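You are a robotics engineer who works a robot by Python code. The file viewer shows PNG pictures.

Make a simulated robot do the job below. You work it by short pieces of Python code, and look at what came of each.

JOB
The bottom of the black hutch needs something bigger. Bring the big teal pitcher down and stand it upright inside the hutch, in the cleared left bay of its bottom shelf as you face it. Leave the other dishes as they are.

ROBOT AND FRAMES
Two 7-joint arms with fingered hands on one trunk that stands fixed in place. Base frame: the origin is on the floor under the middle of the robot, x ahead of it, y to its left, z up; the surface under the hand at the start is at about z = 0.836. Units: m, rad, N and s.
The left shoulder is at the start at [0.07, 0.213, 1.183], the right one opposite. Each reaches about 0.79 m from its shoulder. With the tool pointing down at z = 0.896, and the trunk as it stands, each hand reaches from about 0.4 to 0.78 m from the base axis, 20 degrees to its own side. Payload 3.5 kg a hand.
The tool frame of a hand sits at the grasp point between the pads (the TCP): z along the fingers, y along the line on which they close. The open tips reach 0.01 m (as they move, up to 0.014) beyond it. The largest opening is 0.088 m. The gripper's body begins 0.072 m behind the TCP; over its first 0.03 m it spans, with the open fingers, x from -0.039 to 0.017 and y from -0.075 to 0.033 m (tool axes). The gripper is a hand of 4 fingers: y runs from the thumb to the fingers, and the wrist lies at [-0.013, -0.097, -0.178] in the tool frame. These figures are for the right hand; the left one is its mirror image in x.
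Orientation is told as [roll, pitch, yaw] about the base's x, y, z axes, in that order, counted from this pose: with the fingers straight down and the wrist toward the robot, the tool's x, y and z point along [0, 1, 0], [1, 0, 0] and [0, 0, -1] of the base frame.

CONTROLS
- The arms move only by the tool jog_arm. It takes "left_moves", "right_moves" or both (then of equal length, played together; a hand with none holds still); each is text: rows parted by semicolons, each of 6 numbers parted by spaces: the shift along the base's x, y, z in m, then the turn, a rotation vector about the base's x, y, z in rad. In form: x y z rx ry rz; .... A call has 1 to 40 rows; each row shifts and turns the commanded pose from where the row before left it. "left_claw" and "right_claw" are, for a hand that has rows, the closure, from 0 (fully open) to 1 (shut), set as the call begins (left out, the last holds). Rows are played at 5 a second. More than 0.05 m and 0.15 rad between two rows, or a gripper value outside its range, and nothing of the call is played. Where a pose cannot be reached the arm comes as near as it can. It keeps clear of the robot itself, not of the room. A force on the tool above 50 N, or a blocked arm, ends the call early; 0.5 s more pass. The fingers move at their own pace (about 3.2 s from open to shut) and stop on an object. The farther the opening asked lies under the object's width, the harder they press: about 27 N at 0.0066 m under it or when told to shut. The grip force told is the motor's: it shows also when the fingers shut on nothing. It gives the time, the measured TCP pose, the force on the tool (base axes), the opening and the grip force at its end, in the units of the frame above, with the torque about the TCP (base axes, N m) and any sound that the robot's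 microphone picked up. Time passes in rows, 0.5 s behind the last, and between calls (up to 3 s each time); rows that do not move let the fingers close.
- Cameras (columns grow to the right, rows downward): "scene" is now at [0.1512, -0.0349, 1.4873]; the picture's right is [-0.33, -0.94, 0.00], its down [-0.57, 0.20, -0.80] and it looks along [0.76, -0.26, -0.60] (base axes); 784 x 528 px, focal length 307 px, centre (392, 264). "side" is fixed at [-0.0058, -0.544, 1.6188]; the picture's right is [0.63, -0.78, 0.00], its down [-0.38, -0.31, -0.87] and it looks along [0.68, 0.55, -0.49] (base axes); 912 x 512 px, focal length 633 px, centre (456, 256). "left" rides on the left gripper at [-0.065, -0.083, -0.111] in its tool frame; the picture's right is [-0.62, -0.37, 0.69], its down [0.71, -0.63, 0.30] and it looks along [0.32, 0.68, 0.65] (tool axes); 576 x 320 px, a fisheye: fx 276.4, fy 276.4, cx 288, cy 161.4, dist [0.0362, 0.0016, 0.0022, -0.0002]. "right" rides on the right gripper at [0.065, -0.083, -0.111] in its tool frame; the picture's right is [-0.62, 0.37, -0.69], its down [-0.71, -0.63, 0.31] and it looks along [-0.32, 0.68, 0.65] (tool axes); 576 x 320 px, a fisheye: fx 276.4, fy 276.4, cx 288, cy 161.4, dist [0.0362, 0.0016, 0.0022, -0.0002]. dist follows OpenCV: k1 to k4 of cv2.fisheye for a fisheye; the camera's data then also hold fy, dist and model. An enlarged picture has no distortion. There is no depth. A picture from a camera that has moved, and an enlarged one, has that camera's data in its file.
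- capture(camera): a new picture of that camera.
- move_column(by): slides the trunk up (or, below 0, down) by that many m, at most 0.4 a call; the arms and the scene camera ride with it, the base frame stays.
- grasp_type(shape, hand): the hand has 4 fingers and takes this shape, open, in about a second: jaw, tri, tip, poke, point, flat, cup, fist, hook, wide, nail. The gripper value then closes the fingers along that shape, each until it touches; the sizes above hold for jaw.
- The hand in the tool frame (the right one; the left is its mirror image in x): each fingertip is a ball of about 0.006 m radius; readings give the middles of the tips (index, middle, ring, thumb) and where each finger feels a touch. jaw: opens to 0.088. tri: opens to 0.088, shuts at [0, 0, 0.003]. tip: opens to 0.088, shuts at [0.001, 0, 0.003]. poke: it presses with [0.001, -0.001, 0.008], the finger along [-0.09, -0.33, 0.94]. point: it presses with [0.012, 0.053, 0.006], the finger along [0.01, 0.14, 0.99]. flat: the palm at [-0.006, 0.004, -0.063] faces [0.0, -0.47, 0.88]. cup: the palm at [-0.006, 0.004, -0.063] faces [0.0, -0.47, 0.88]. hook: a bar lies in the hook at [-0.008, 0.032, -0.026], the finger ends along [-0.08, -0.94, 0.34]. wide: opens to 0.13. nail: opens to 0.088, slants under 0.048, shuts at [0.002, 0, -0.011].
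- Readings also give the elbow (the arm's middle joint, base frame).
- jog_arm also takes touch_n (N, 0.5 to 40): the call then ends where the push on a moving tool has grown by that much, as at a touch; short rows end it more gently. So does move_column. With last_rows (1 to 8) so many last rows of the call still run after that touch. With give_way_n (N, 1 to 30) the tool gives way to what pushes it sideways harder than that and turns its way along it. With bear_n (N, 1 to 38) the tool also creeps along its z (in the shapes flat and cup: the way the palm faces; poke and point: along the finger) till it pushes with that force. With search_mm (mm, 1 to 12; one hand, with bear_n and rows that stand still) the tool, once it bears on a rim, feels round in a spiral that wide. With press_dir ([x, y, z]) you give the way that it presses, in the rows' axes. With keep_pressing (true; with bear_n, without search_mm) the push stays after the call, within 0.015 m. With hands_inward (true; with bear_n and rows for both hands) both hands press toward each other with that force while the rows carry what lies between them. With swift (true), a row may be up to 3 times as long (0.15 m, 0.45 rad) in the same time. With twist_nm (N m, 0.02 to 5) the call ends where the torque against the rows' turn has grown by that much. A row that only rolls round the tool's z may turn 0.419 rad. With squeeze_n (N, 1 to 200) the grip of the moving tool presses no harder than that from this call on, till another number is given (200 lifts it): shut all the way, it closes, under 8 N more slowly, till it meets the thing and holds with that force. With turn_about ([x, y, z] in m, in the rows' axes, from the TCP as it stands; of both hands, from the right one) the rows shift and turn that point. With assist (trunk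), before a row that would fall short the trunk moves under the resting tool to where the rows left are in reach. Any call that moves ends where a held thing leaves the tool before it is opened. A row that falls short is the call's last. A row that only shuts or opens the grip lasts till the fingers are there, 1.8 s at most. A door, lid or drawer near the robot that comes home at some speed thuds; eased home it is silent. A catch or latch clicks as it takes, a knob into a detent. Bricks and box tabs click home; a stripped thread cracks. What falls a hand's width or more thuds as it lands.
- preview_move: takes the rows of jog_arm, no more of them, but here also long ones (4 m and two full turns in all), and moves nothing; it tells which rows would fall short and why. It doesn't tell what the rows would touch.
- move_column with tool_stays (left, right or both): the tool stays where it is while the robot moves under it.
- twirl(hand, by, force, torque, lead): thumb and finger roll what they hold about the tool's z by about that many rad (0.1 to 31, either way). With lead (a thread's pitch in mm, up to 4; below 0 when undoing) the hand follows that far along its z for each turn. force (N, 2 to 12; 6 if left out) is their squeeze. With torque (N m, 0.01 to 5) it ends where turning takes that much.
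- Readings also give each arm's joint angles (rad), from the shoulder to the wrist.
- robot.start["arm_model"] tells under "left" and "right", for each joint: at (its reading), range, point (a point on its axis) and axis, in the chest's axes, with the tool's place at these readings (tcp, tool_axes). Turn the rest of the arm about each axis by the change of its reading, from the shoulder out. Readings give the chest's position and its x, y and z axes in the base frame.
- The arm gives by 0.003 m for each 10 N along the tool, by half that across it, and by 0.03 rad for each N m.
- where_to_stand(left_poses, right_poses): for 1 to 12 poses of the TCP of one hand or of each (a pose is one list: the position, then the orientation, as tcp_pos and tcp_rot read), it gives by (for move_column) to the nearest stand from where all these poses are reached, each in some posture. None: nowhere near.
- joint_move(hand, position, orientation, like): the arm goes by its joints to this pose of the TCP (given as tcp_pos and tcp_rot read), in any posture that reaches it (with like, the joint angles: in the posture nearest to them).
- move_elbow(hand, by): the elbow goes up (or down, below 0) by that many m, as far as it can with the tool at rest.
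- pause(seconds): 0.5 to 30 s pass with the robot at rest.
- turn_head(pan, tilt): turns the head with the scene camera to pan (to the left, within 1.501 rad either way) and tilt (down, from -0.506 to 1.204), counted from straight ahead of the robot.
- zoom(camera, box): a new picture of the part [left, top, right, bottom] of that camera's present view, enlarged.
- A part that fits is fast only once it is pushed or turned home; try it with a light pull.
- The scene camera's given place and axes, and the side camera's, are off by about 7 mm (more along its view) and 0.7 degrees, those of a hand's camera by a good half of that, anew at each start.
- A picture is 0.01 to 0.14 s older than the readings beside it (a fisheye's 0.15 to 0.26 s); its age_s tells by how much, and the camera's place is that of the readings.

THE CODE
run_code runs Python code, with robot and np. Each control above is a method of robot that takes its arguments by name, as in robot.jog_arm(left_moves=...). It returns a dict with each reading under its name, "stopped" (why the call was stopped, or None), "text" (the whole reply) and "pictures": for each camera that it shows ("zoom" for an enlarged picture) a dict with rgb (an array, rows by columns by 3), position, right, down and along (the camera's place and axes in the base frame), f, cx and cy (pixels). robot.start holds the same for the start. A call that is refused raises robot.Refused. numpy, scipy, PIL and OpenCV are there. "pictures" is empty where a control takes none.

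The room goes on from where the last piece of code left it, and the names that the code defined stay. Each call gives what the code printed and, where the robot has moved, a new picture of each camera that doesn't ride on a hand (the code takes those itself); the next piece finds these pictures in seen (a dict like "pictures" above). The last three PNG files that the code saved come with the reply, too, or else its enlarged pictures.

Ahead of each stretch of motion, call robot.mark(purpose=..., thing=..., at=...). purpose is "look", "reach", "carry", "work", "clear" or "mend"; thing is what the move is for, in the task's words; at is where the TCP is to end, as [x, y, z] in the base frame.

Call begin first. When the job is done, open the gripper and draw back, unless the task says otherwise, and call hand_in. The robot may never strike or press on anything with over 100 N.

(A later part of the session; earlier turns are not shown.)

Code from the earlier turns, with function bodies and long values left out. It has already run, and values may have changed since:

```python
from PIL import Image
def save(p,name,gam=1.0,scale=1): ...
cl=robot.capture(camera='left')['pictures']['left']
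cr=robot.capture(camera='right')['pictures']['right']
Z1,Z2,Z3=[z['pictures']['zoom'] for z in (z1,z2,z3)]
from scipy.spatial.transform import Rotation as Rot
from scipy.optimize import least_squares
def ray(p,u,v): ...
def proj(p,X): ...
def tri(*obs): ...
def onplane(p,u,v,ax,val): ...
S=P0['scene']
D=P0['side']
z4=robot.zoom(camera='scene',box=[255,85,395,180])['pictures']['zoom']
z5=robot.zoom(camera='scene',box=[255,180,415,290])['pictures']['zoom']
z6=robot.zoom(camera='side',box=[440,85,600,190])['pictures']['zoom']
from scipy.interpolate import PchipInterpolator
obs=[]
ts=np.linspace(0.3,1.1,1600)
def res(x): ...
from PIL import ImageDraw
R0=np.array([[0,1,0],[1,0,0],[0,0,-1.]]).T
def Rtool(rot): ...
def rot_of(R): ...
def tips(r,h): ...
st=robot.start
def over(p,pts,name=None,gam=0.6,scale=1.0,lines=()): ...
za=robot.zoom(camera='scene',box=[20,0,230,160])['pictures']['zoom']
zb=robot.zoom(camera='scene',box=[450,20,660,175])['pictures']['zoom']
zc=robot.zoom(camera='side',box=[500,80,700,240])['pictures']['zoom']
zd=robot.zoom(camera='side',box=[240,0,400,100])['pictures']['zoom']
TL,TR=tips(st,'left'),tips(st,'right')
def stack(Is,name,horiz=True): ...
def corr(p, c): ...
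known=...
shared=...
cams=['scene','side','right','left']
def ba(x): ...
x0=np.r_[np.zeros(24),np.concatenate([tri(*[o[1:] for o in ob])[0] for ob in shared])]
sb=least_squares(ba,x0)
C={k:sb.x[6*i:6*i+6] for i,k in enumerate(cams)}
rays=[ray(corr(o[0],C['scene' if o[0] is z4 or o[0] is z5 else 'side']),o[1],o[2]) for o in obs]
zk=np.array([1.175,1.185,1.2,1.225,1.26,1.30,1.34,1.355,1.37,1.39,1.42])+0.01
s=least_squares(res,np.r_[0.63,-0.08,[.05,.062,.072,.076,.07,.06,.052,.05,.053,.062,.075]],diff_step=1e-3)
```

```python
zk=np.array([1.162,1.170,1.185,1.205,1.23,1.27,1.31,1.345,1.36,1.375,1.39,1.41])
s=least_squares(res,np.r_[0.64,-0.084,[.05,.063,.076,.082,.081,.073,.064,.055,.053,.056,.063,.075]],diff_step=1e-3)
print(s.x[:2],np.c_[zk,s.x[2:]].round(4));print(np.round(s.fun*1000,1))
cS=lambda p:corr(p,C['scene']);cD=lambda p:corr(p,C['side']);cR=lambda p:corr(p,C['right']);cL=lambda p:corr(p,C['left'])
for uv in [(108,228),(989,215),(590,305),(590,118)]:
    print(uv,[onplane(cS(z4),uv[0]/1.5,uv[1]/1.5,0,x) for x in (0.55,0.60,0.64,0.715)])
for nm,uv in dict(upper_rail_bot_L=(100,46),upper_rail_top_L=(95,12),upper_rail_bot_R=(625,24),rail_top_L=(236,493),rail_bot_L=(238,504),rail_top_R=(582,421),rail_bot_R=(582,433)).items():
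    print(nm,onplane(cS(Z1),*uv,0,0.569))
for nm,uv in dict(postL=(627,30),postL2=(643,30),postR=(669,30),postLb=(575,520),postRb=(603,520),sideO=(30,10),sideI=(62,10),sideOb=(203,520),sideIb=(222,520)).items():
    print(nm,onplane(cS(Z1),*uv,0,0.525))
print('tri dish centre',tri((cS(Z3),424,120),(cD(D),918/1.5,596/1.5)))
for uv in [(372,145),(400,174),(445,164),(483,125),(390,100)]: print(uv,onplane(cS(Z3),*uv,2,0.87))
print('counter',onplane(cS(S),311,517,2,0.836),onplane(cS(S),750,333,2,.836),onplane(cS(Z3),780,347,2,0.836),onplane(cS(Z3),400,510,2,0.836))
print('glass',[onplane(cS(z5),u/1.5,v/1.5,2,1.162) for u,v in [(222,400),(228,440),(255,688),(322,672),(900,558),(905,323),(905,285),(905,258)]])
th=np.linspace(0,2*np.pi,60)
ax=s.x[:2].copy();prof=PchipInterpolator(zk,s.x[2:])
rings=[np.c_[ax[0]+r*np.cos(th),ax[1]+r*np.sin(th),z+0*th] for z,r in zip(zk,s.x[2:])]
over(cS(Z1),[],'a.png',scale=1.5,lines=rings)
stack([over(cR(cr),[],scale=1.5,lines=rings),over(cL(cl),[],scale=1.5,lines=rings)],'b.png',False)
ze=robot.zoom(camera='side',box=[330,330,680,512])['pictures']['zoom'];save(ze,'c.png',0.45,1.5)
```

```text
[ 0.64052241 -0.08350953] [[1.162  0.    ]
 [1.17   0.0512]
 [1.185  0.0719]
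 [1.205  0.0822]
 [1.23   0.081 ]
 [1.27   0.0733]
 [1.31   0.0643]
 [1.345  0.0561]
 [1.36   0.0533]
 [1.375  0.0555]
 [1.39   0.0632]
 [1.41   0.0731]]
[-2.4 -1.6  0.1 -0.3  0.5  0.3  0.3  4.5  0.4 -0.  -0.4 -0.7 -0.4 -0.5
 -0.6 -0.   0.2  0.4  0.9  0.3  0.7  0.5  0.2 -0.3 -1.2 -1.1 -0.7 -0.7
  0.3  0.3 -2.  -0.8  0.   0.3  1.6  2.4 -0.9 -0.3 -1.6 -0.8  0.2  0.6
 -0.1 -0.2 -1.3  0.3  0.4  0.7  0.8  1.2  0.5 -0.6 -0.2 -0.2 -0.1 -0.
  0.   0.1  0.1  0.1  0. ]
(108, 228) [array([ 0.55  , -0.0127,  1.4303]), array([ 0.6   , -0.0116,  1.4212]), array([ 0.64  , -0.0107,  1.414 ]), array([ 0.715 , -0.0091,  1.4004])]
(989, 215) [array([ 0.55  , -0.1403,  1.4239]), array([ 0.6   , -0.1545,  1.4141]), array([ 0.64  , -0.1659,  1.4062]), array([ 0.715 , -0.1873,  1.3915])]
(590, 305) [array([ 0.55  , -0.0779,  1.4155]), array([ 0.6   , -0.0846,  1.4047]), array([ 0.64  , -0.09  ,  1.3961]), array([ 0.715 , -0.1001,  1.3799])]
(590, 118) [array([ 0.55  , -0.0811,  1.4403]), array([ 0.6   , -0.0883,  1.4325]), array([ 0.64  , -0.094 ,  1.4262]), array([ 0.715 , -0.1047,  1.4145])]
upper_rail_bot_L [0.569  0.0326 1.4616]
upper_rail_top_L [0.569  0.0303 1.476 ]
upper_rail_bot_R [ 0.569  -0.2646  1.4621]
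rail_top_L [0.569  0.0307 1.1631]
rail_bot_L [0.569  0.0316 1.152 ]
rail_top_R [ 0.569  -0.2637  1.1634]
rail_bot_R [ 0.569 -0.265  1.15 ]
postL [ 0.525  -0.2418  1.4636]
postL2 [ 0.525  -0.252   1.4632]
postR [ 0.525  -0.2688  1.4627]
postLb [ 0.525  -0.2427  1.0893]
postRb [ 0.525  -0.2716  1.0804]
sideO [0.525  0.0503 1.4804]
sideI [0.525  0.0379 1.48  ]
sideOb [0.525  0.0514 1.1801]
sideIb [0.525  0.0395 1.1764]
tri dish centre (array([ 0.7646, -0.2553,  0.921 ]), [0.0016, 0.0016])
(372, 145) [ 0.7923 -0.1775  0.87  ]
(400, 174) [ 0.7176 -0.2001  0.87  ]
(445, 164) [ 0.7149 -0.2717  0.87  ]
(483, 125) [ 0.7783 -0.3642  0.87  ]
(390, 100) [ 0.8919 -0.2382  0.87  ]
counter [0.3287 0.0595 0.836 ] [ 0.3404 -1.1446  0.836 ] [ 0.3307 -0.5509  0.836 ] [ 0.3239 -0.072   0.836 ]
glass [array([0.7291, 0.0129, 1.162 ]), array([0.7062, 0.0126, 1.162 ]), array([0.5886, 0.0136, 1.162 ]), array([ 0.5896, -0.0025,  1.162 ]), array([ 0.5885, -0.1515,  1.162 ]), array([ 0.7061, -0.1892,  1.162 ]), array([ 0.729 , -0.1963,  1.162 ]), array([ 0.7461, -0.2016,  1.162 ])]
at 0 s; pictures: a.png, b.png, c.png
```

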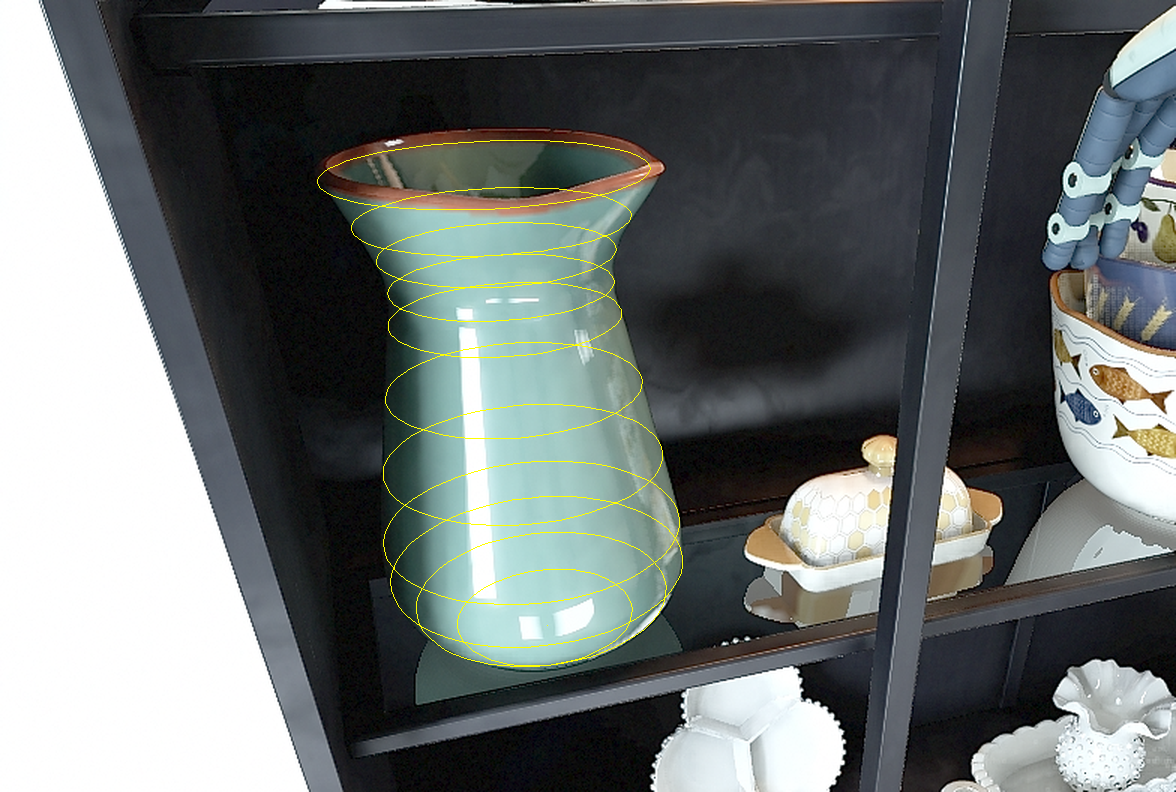

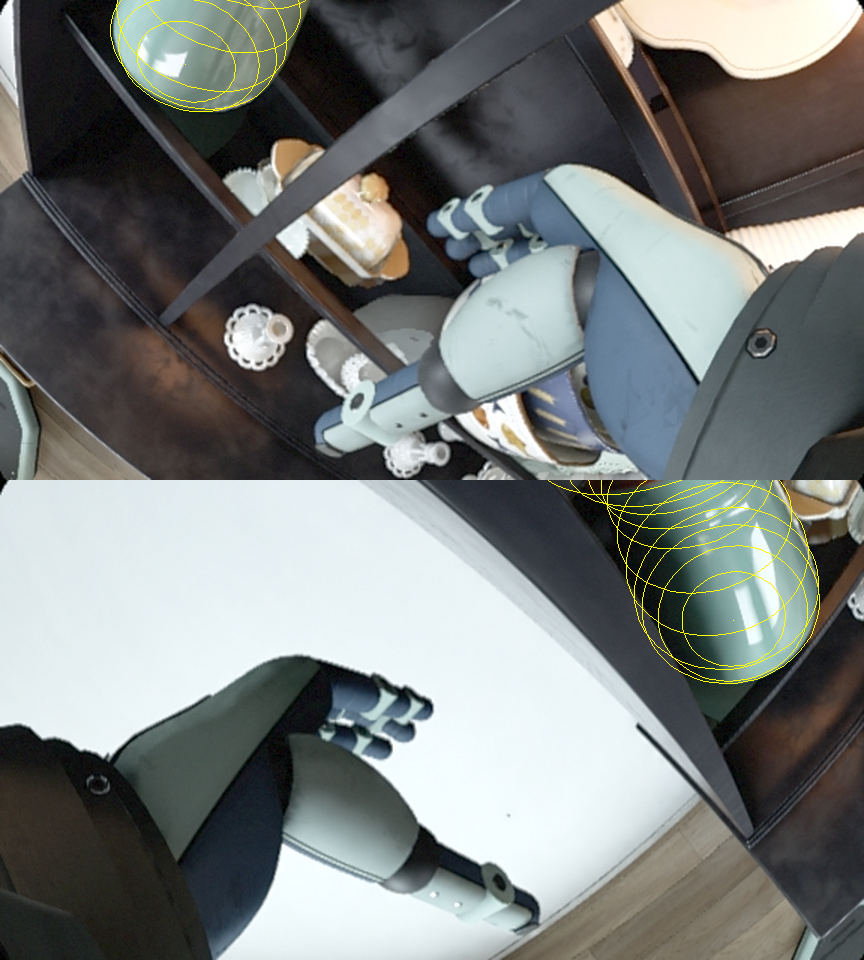

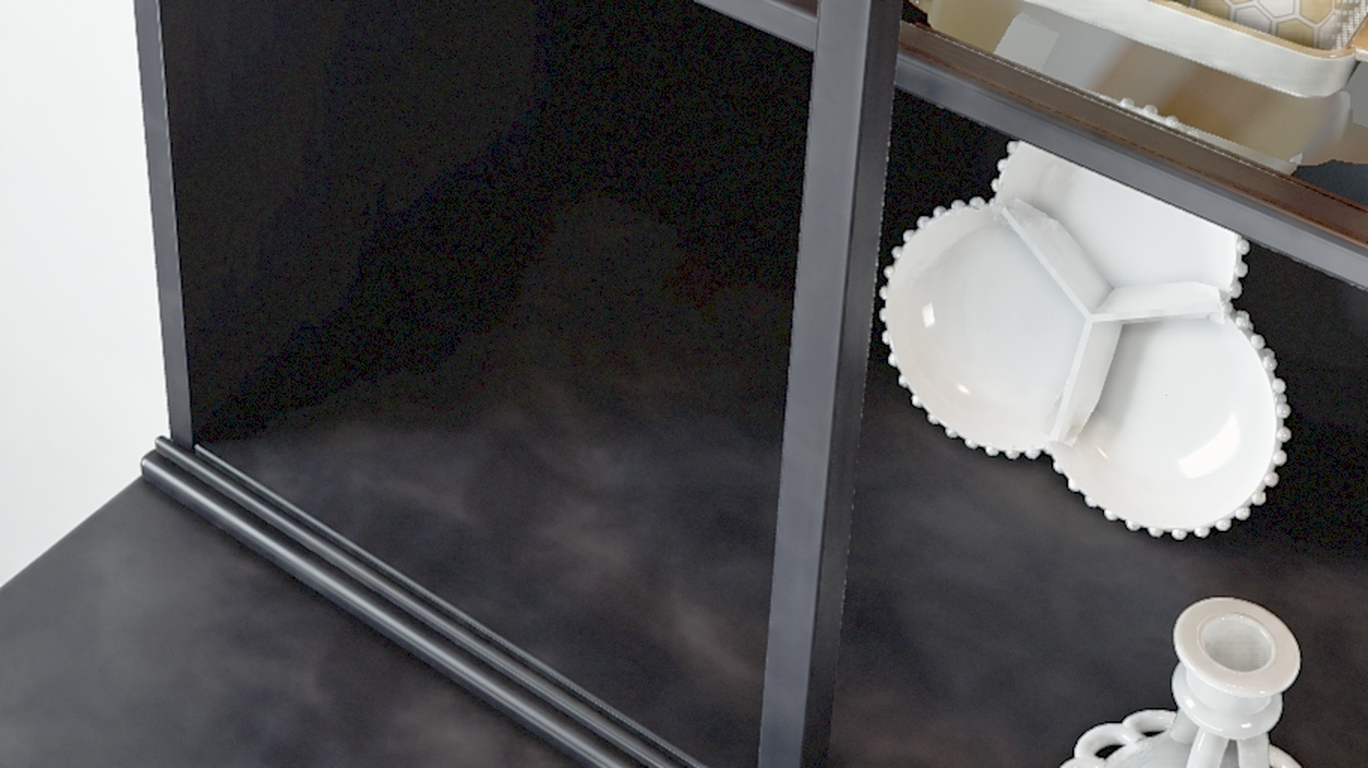

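```python
def totool(X,r,h): return ((np.array(X)-r[h+'_tcp_pos'])@Rtool(r[h+'_tcp_rot'])).round(4)
for nm,a,b in [('thumbIP',(357,412),(313,390)),('thumbMCP',(357,318),(333,278)),('idxPIP',(210,322),(446,250)),('idxDIP',(188,374),(453,308)),('ringPIP',(266,296),(565,247)),('ringDIP',(244,351),(557,316))]:
    X,e=tri((cS(zb),*a),(cD(zc),*b));print(nm,totool(X,st,'right'),e)
for nm,a,b in [('thumbIP',(348,380),(334,331)),('thumbMCP',(313,258),(355,212)),('thumbCMC',(280,95),(385,62))]:
    X,e=tri((cS(za),*a),(cD(zd),*b));print('L',nm,totool(X,st,'left'),e)
X,e=tri((cS(zb),350,190),(cR(cr),390,195));print('CMC',totool(X,st,'right'),e)
X,e=tri((cS(zb),252,222),(cR(cr),372,135));print('idxMCP',totool(X,st,'right'),e)
print('moulding',tri((cD(ze),160/1.5,440/1.5),(cS(Z3),243,358)),tri((cD(ze),146/1.5,461/1.5),(cS(Z3),242,368)))
zf=robot.zoom(camera='scene',box=[275,340,455,440])['pictures']['zoom'];save(zf,'a.png',0.45,1.5)
zg=robot.zoom(camera='scene',box=[420,280,510,350])['pictures']['zoom'];save(zg,'b.png',0.6,1)
zh=robot.zoom(camera='right',box=[130,190,230,260])['pictures']['zoom'];save(zh,'c.png',0.6,1.5)
```

```text
thumbIP [ 0.0013 -0.0447 -0.0167] [0.0004, 0.0004]
thumbMCP [ 0.0033 -0.0353 -0.0446] [0.0002, 0.0002]
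idxPIP [ 0.0065  0.0366 -0.0306] [0.0, 0.0]
idxDIP [ 0.0061  0.0448 -0.0098] [0.0003, 0.0003]
ringPIP [-0.0251  0.046  -0.0361] [0.0001, 0.0001]
ringDIP [-0.0239  0.0503 -0.0142] [0.0007, 0.0007]
L thumbIP [-0.002  -0.0469 -0.0176] [0.0001, 0.0001]
L thumbMCP [-0.0046 -0.0385 -0.0452] [0.0003, 0.0003]
L thumbCMC [-0.0112 -0.0297 -0.0795] [0.0004, 0.0004]
CMC [ 0.0091 -0.0235 -0.0803] [0.0001, 0.0001]
idxMCP [ 0.0085  0.0202 -0.0659] [0.0008, 0.0008]
moulding (array([0.5157, 0.0543, 0.8536]), [0.001, 0.001]) (array([0.5099, 0.0577, 0.8438]), [0.001, 0.001])
at 0 s; pictures: a.png, b.png, c.png
```

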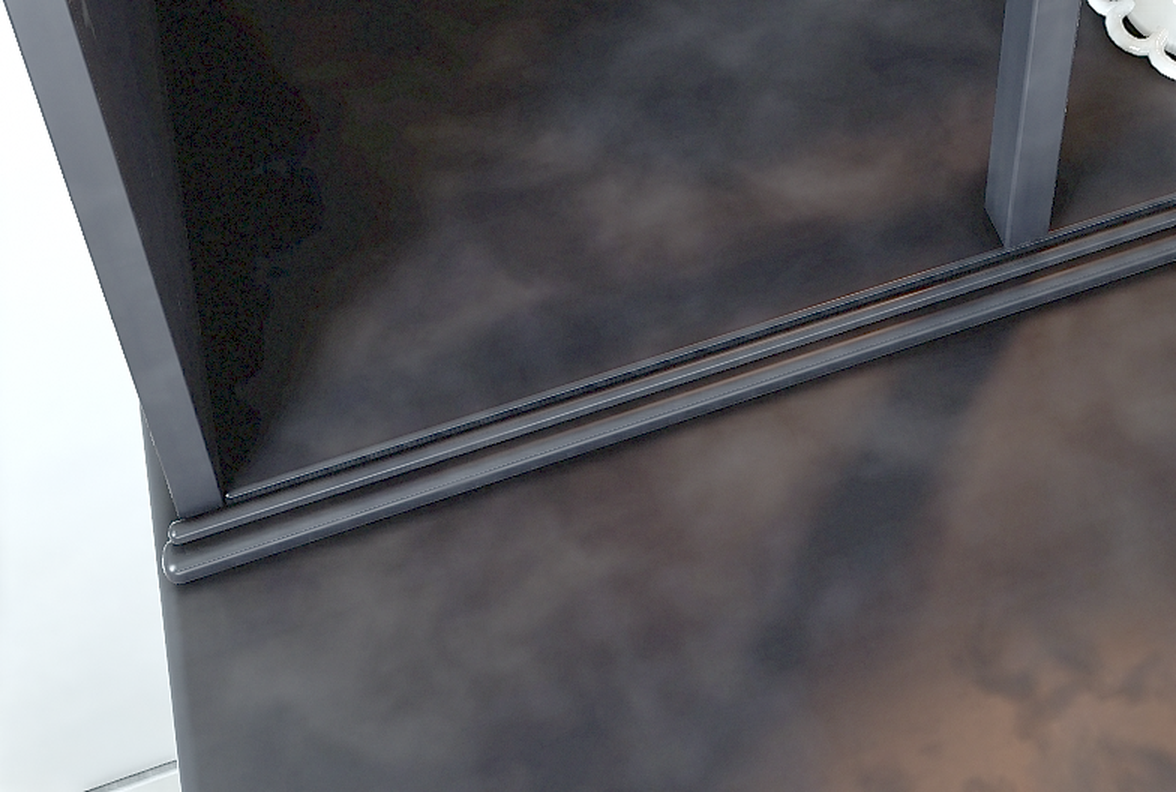

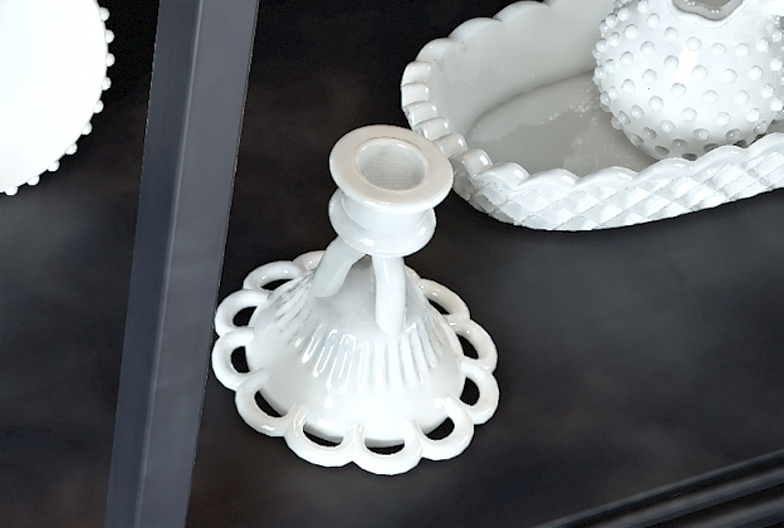

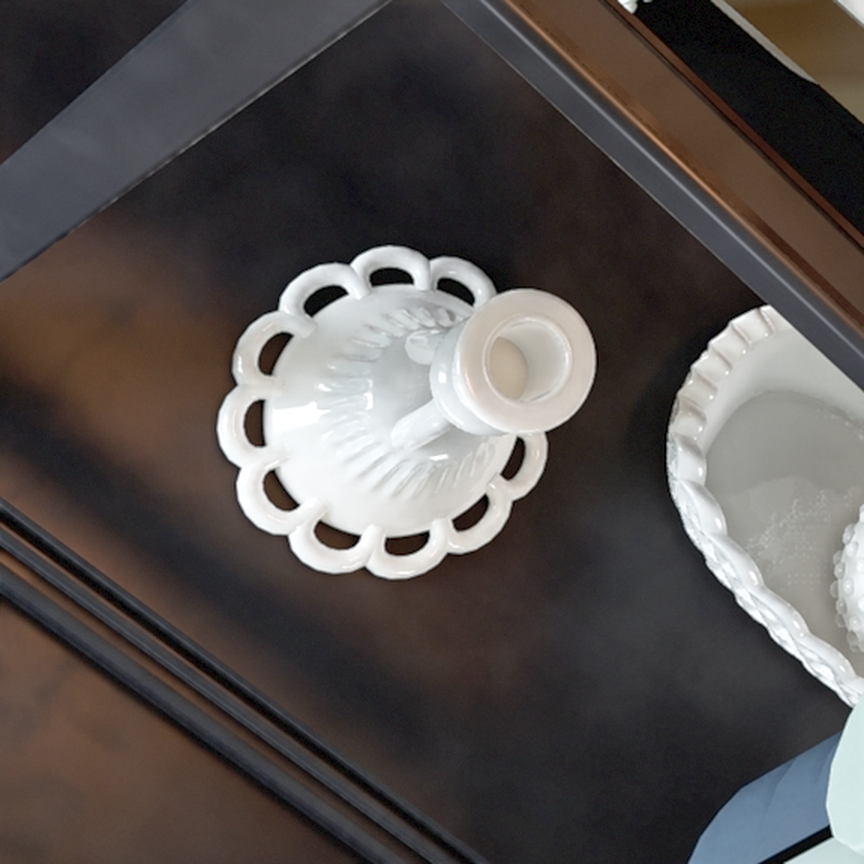

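```python
o,d=ray(cS(zg),355,362);print('candle base',tri((cS(zg),355,362),(cR(zh),383/1.5,411/1.5)),'top',tri((cS(zg),391,163),(cR(zh),528/1.5,360/1.5)))
def Rh(h,psi,pitch=0):
    p=np.radians(psi)
    if h=='right': z=np.array([np.cos(p),np.sin(p),0]);x=np.array([0,0,1.])
    else: z=np.array([np.cos(p),-np.sin(p),0]);x=np.array([0,0,-1.])
    return Rot.from_euler('y',pitch,degrees=True).as_matrix()@np.stack([x,np.cross(z,x),z],1)
AM=st['arm_model']
def fk(h,q,chest=np.array(st['chest position'])):
    m=AM[h];R=np.eye(3);t=np.zeros(3);pts=[]
    for i in range(7):
        p=np.array(m['point'][i]);a=np.array(m['axis'][i]);a=a/np.linalg.norm(a)
        pts.append(R@p+t)
        Ri=Rot.from_rotvec(a*(q[i]-m['at'][i])).as_matrix()
        t=R@(p-Ri@p)+t;R=R@Ri
    A=np.array(st['chest axes']).T
    return chest+A@(R@np.array(m['tcp'])+t),A@R@np.array(m['tool_axes']).T,chest+np.array(pts)@A.T
def ik(h,P,R,q0,chest=np.array(st['chest position'])):
    rg=np.array(AM[h]['range'])
    def f(q):
        p,r,_=fk(h,q,chest);return np.r_[p-P,0.3*Rot.from_matrix(r@R.T).as_rotvec(),0.003*(q-q0)]
    s=least_squares(f,np.clip(q0,rg[:,0]+1e-3,rg[:,1]-1e-3),bounds=(rg[:,0],rg[:,1]));return s.x,np.linalg.norm(s.fun[:6])
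def fmt(rows): return '; '.join(' '.join('%.5f'%v for v in r) for r in rows)
def rows_of(poses): return [np.r_[b[0]-a[0],Rot.from_matrix(b[1]@a[1].T).as_rotvec()] for a,b in zip(poses[:-1],poses[1:])]
def cur(r,h): return (np.array(r[h+'_tcp_pos']),Rtool(r[h+'_tcp_rot']))
q=np.array(AM['right']['at']);q[3]=2.513;_,_,pp=fk('right',q);print('min sh-wrist',np.linalg.norm(pp[5]-pp[1]), totool(fk('right',AM['right']['at'])[2],st,'right'))
A=np.array
for psi in (52,60):
    pl={}
    for h,sg in (('left',1),('right',-1)):
        R=Rh(h,psi)
        pl[h]=[cur(st,h),(A([0.45,-0.085+sg*0.03,1.37]),R),(A([0.63,-0.085+sg*0.015,1.37]),R),(A([0.63,-0.085,1.37]),R),(A([0.43,-0.085,1.39]),R),(A([0.43,-0.085,1.2]),R),(A([0.43,-0.085,1.08]),R),(A([0.63,-0.085,1.08]),R)]
    print(psi,robot.preview_move(left_moves=fmt(rows_of(pl['left'])),right_moves=fmt(rows_of(pl['right'])))['text'])
```

```text
candle base (array([ 0.5985, -0.3765,  0.8663]), [0.0001, 0.0001]) top (array([ 0.603 , -0.3794,  0.9595]), [0.0005, 0.0005])
min sh-wrist 0.2371202874609301 [[ 0.166  -0.3976  0.2037]
 [ 0.0985 -0.3977  0.2037]
 [ 0.0977 -0.3824  0.1165]
 [ 0.0773 -0.3252 -0.083 ]
 [-0.0458 -0.165  -0.1785]
 [-0.0126 -0.1008 -0.1802]
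 [-0.0126 -0.0675 -0.1364]]
52 left hand would fall short: row 5, 6, 7 (row 5: the arm would meet the robot's body; short by 0.065 m and 0.0 rad; another posture of the arm reaches the last pose; with assist the robot looks for a place from which the rows are in reach)
right hand would fall short: row 1, 2, 3, 4, 5, 6, 7 (row 1: joint 1, 5 at its end (1 is at the shoulder); short by 0.122 m and 1.03 rad; another posture of the arm reaches the last pose; with assist the robot looks for a place from which the rows are in reach)
left fingertips at the last pose, as now bent (base frame): [[0.668, -0.055, 1.086], [0.669, -0.056, 1.072], [0.668, -0.053, 1.058], [0.59, -0.116, 1.081]]
right fingertips at the last pose, as now bent (base frame): [[0.668, -0.113, 1.087], [0.669, -0.113, 1.073], [0.667, -0.115, 1.059], [0.589, -0.052, 1.082]]
60 left hand would fall short: row 5, 6, 7 (row 5: the arm would meet the robot's body; short by 0.017 m and 0.0 rad; another posture of the arm reaches the last pose; with assist the robot looks for a place from which the rows are in reach)
right hand would fall short: row 1, 2, 4, 5, 6 (row 1: joint 1, 5 at its end (1 is at the shoulder); short by 0.128 m and 1.047 rad; another posture of the arm reaches the last pose; with assist the robot looks for a place from which the rows are in reach)
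left fingertips at the last pose, as now bent (base frame): [[0.672, -0.061, 1.086], [0.673, -0.062, 1.072], [0.672, -0.059, 1.058], [0.585, -0.11, 1.081]]
right fingertips at the last pose, as now bent (base frame): [[0.672, -0.107, 1.087], [0.673, -0.107, 1.073], [0.671, -0.109, 1.059], [0.585, -0.058, 1.082]]
at 0 s; pictures: scene, side
```

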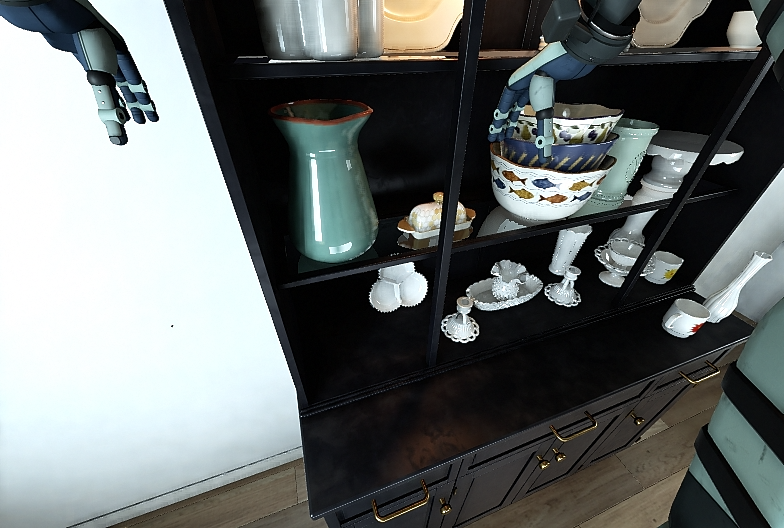

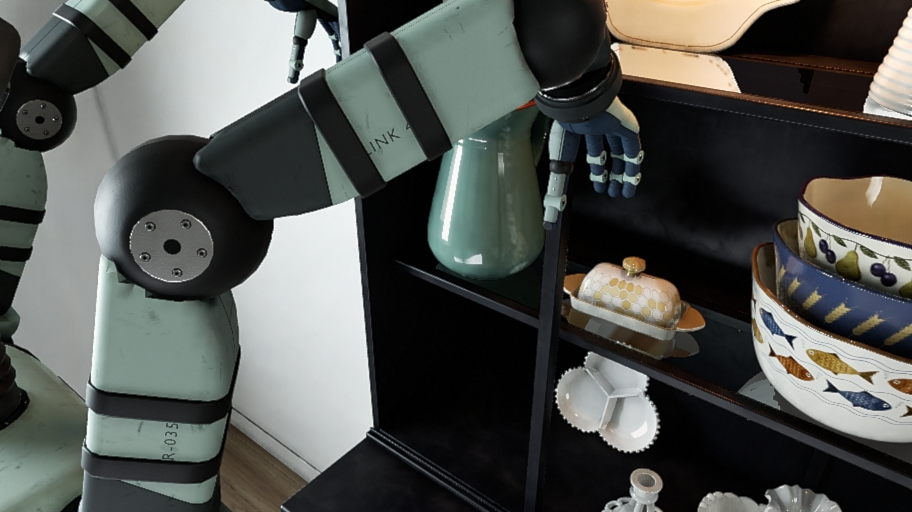

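```python
rng=np.random.default_rng(0)
def best(h,P,R,dz=0,n=14,allsol=False):
    rg=np.array(AM[h]['range']);ch=A(st['chest position'])+[0,0,dz];sols=[]
    for k in range(n):
        q0=rg[:,0]+(rg[:,1]-rg[:,0])*rng.uniform(.15,.85,7)
        def f(q):
            p,r,_=fk(h,q,ch);mg=np.minimum(q-rg[:,0],rg[:,1]-q)
            return np.r_[p-P,0.3*Rot.from_matrix(r@R.T).as_rotvec(),0.004*np.exp(-mg/0.25)]
        s=least_squares(f,q0,bounds=(rg[:,0],rg[:,1]),max_nfev=40)
        if np.linalg.norm(s.fun[:6])<0.002:
            sols.append((np.minimum(s.x-rg[:,0],rg[:,1]-s.x).min(),s.x,fk(h,s.x,ch)[2][3]))
    sols.sort(key=lambda t:-t[0])
    return sols if allsol else (sols[0] if sols else None)
import time;t0=time.time()
for psi in (58,):
  for x in (0.43,0.63):
    for z in (1.0,1.08,1.28,1.38,1.5):
        b=best('right',A([x,-0.085,z]),Rh('right',psi),n=6)
        print(psi,x,z,None if b is None else (round(b[0],2),b[1].round(2),b[2].round(2)))
print(time.time()-t0)
```

```text
58 0.43 1.0 (np.float64(0.13), array([ 0.28,  0.91,  1.86,  2.38, -0.94,  0.4 , -1.26]), array([ 0.13, -0.43,  0.99]))
58 0.43 1.08 None
58 0.43 1.28 None
58 0.43 1.38 (np.float64(0.1), array([2.57, 0.94, 1.62, 2.41, 1.13, 0.45, 1.26]), array([ 0.18, -0.43,  1.35]))
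58 0.43 1.5 (np.float64(0.28), array([2.66, 0.81, 1.73, 1.98, 1.18, 0.2 , 1.04]), array([ 0.17, -0.41,  1.39]))
58 0.63 1.0 (np.float64(0.84), array([ 1.05,  0.75,  1.5 ,  1.67, -0.61,  0.44, -0.46]), array([ 0.27, -0.39,  1.06]))
58 0.63 1.08 (np.float64(0.7), array([ 1.73,  0.7 ,  0.83,  1.81, -0.68,  0.69, -0.04]), array([ 0.31, -0.39,  1.2 ]))
58 0.63 1.28 (np.float64(0.63), array([1.9 , 0.85, 1.5 , 1.88, 0.29, 0.62, 0.32]), array([ 0.28, -0.42,  1.25]))
58 0.63 1.38 (np.float64(0.81), array([2.1 , 0.76, 1.59, 1.7 , 0.57, 0.46, 0.47]), array([ 0.27, -0.4 ,  1.3 ]))
58 0.63 1.5 (np.float64(0.68), array([2.29, 0.57, 1.67, 1.3 , 0.77, 0.22, 0.45]), array([ 0.27, -0.35,  1.36]))
2.3731184005737305
at 0 s; pictures: none, as the robot has not moved
```

```python
robot.mark(purpose='reach',thing='big teal pitcher',at=[0.63,-0.08,1.365])
r=robot.grasp_type(shape='cup',hand='left');print(r['text'])
za2=robot.zoom(camera='scene',box=[20,0,230,160])['pictures']['zoom']
zd2=robot.zoom(camera='side',box=[240,0,400,100])['pictures']['zoom']
cl2=robot.capture(camera='left')['pictures']['left']
T=tips(r,'left')
over(cS(za2),T,'a.png',scale=1.5);over(cD(zd2),T,'b.png');over(cL(cl2),T,'c.png',scale=2)
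```

```text
t: 0.9
left_tcp_pos: [0.5487, 0.1206, 1.427]
left_tcp_rot: [0.001, 0.003, 0.0]
left_force: [-0.9, 0.3, -0.2]
left_ft_torque: [-0.02, 0.01, 0.01]
left_finger_gap: 0.0592
left_grasp_force: 0.0
left_shape: cup
left_fingertips: [[-0.015, 0.0795, -0.0196], [0.0084, 0.0905, -0.0175], [0.032, 0.0826, -0.0202], [-0.049, 0.0296, -0.026]]
left_joint angles: [2.756, -0.112, 0.037, 0.686, -0.164, -1.419, 0.278]
left_elbow: [0.206, 0.1786, 1.4428]
right_tcp_pos: [0.4685, -0.3114, 1.3869]
right_tcp_rot: [0.001, 0.002, 0.002]
right_force: [-0.8, 0.1, 0.2]
right_ft_torque: [-0.01, -0.06, -0.01]
right_finger_gap: 0.0881
right_grasp_force: 0.0
right_shape: jaw
right_fingertips: [[0.0054, 0.0486, 0.0024], [-0.0089, 0.0496, 0.0032], [-0.0223, 0.0501, -0.0001], [0.0, -0.0507, 0.0011]]
right_joint angles: [2.967, 0.009, -0.709, 1.117, -1.162, -1.031, 0.571]
right_elbow: [0.1459, -0.2367, 1.472]
trunk travel left (down, up): [-0.746, 0.094]
chest position: [0.0037, -0.0016, 1.1833]
chest axes: [[1.0, 0.0, -0.0026], [0.0, 1.0, 0.0006], [0.0026, -0.0006, 1.0]]
head pan, tilt: [-0.335, 0.641]
at 1 s; pictures: scene, side, a.png, b.png, c.png
```

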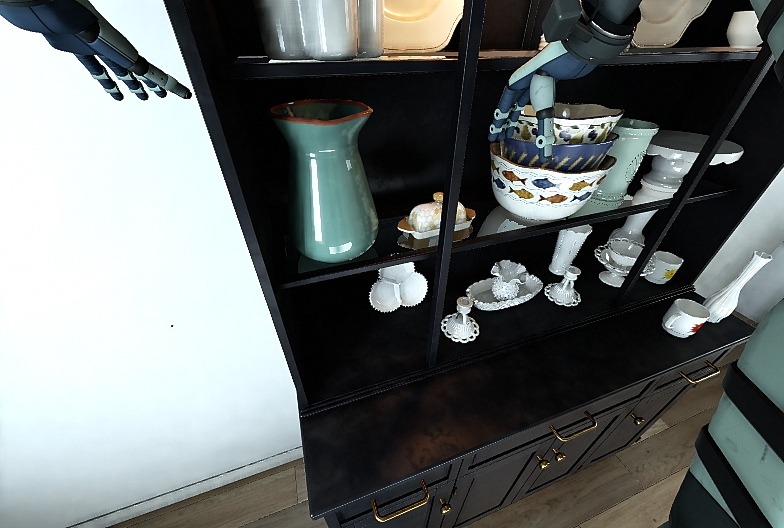

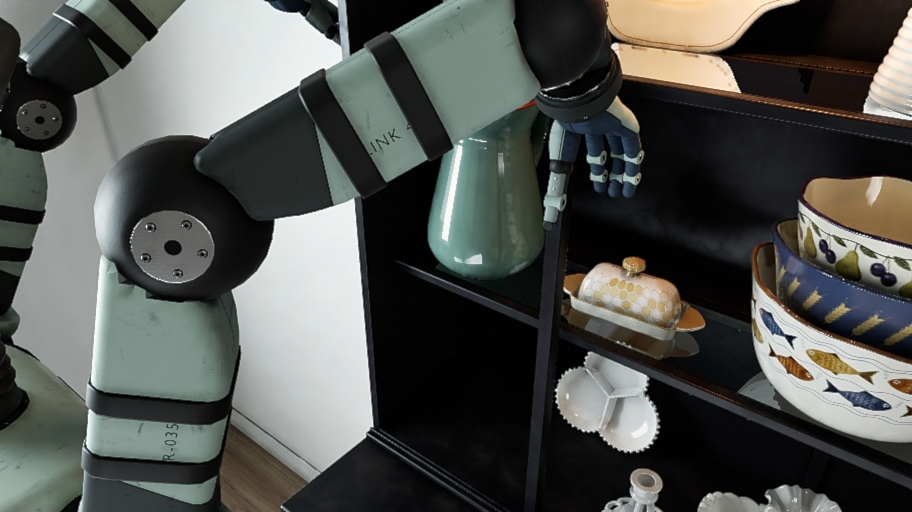

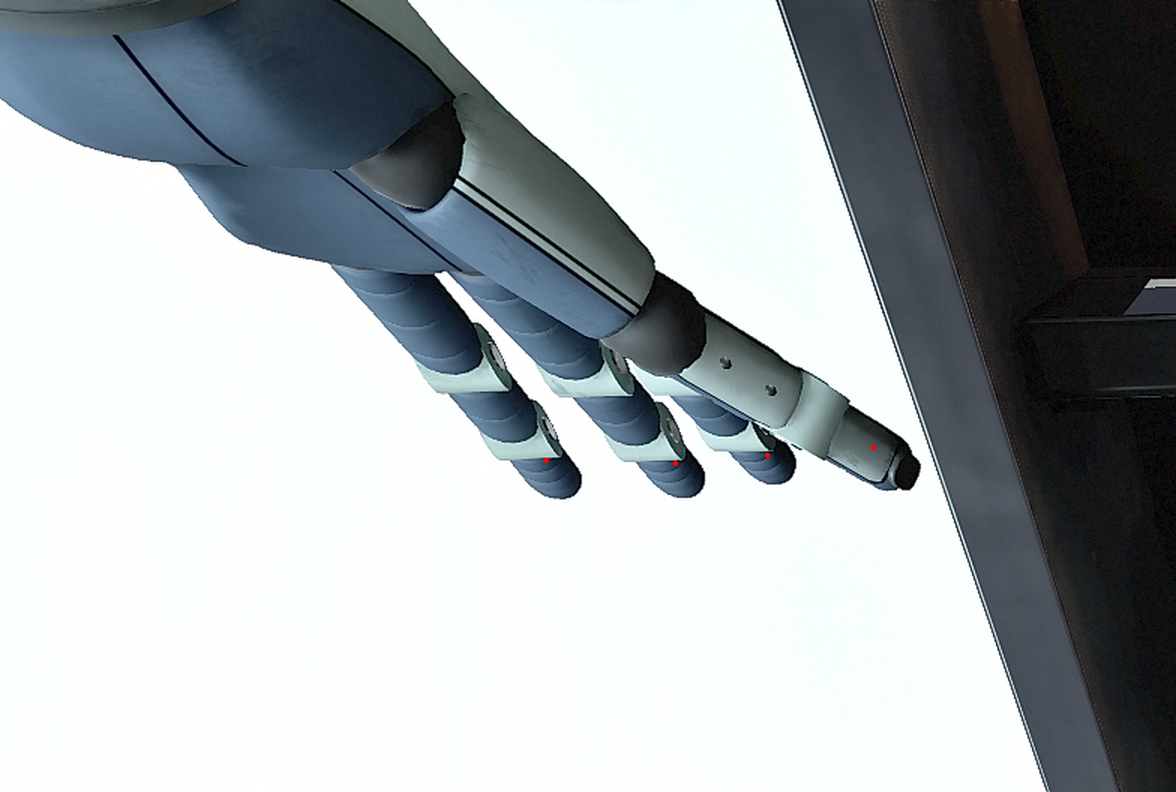

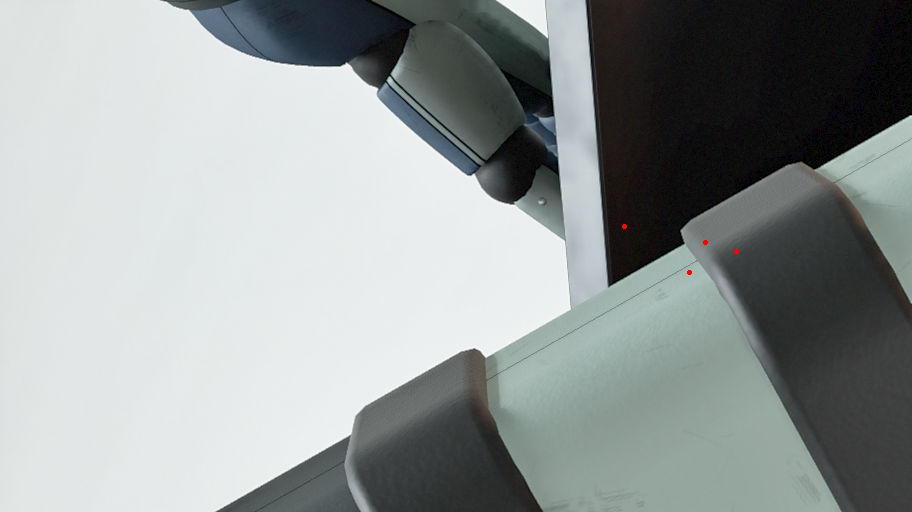

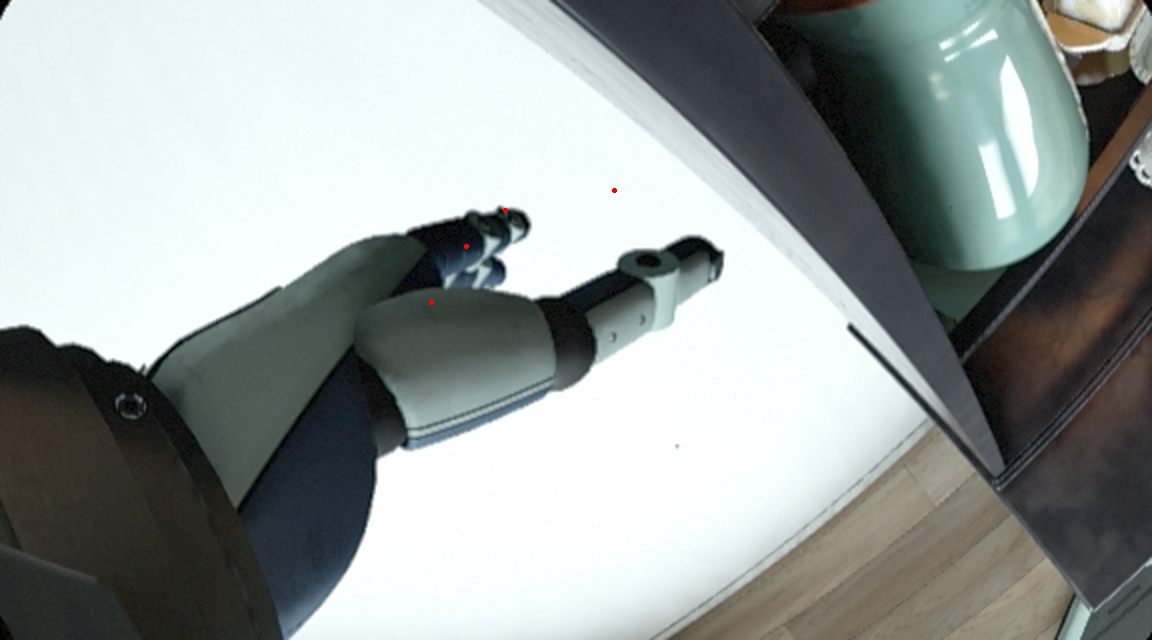

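```python
rr=robot.zoom(camera='scene',box=[20,0,230,160]);za2=rr['pictures']['zoom'];print(rr['text'][:600]);print(rr.keys())
zd2=robot.zoom(camera='side',box=[240,0,400,100])['pictures']['zoom']
rc=robot.capture(camera='left');cl2=rc['pictures']['left'];print(rc.keys())
if 'left_fingertips' in rc: r=rc
T=tips(r,'left')
over(cS(za2),T,'a.png',scale=1.5);over(cD(zd2),T,'b.png');over(cL(cl2),T,'c.png',scale=2)
```

```text
3.30 times; it has an f, cx and cy of its own
dict_keys(['stopped', 'text', '3.30 times; it has an f, cx and cy of its own', 'pictures'])
dict_keys(['stopped', 'text', 'taken', 'pictures'])
at 1 s; pictures: a.png, b.png, c.png
```

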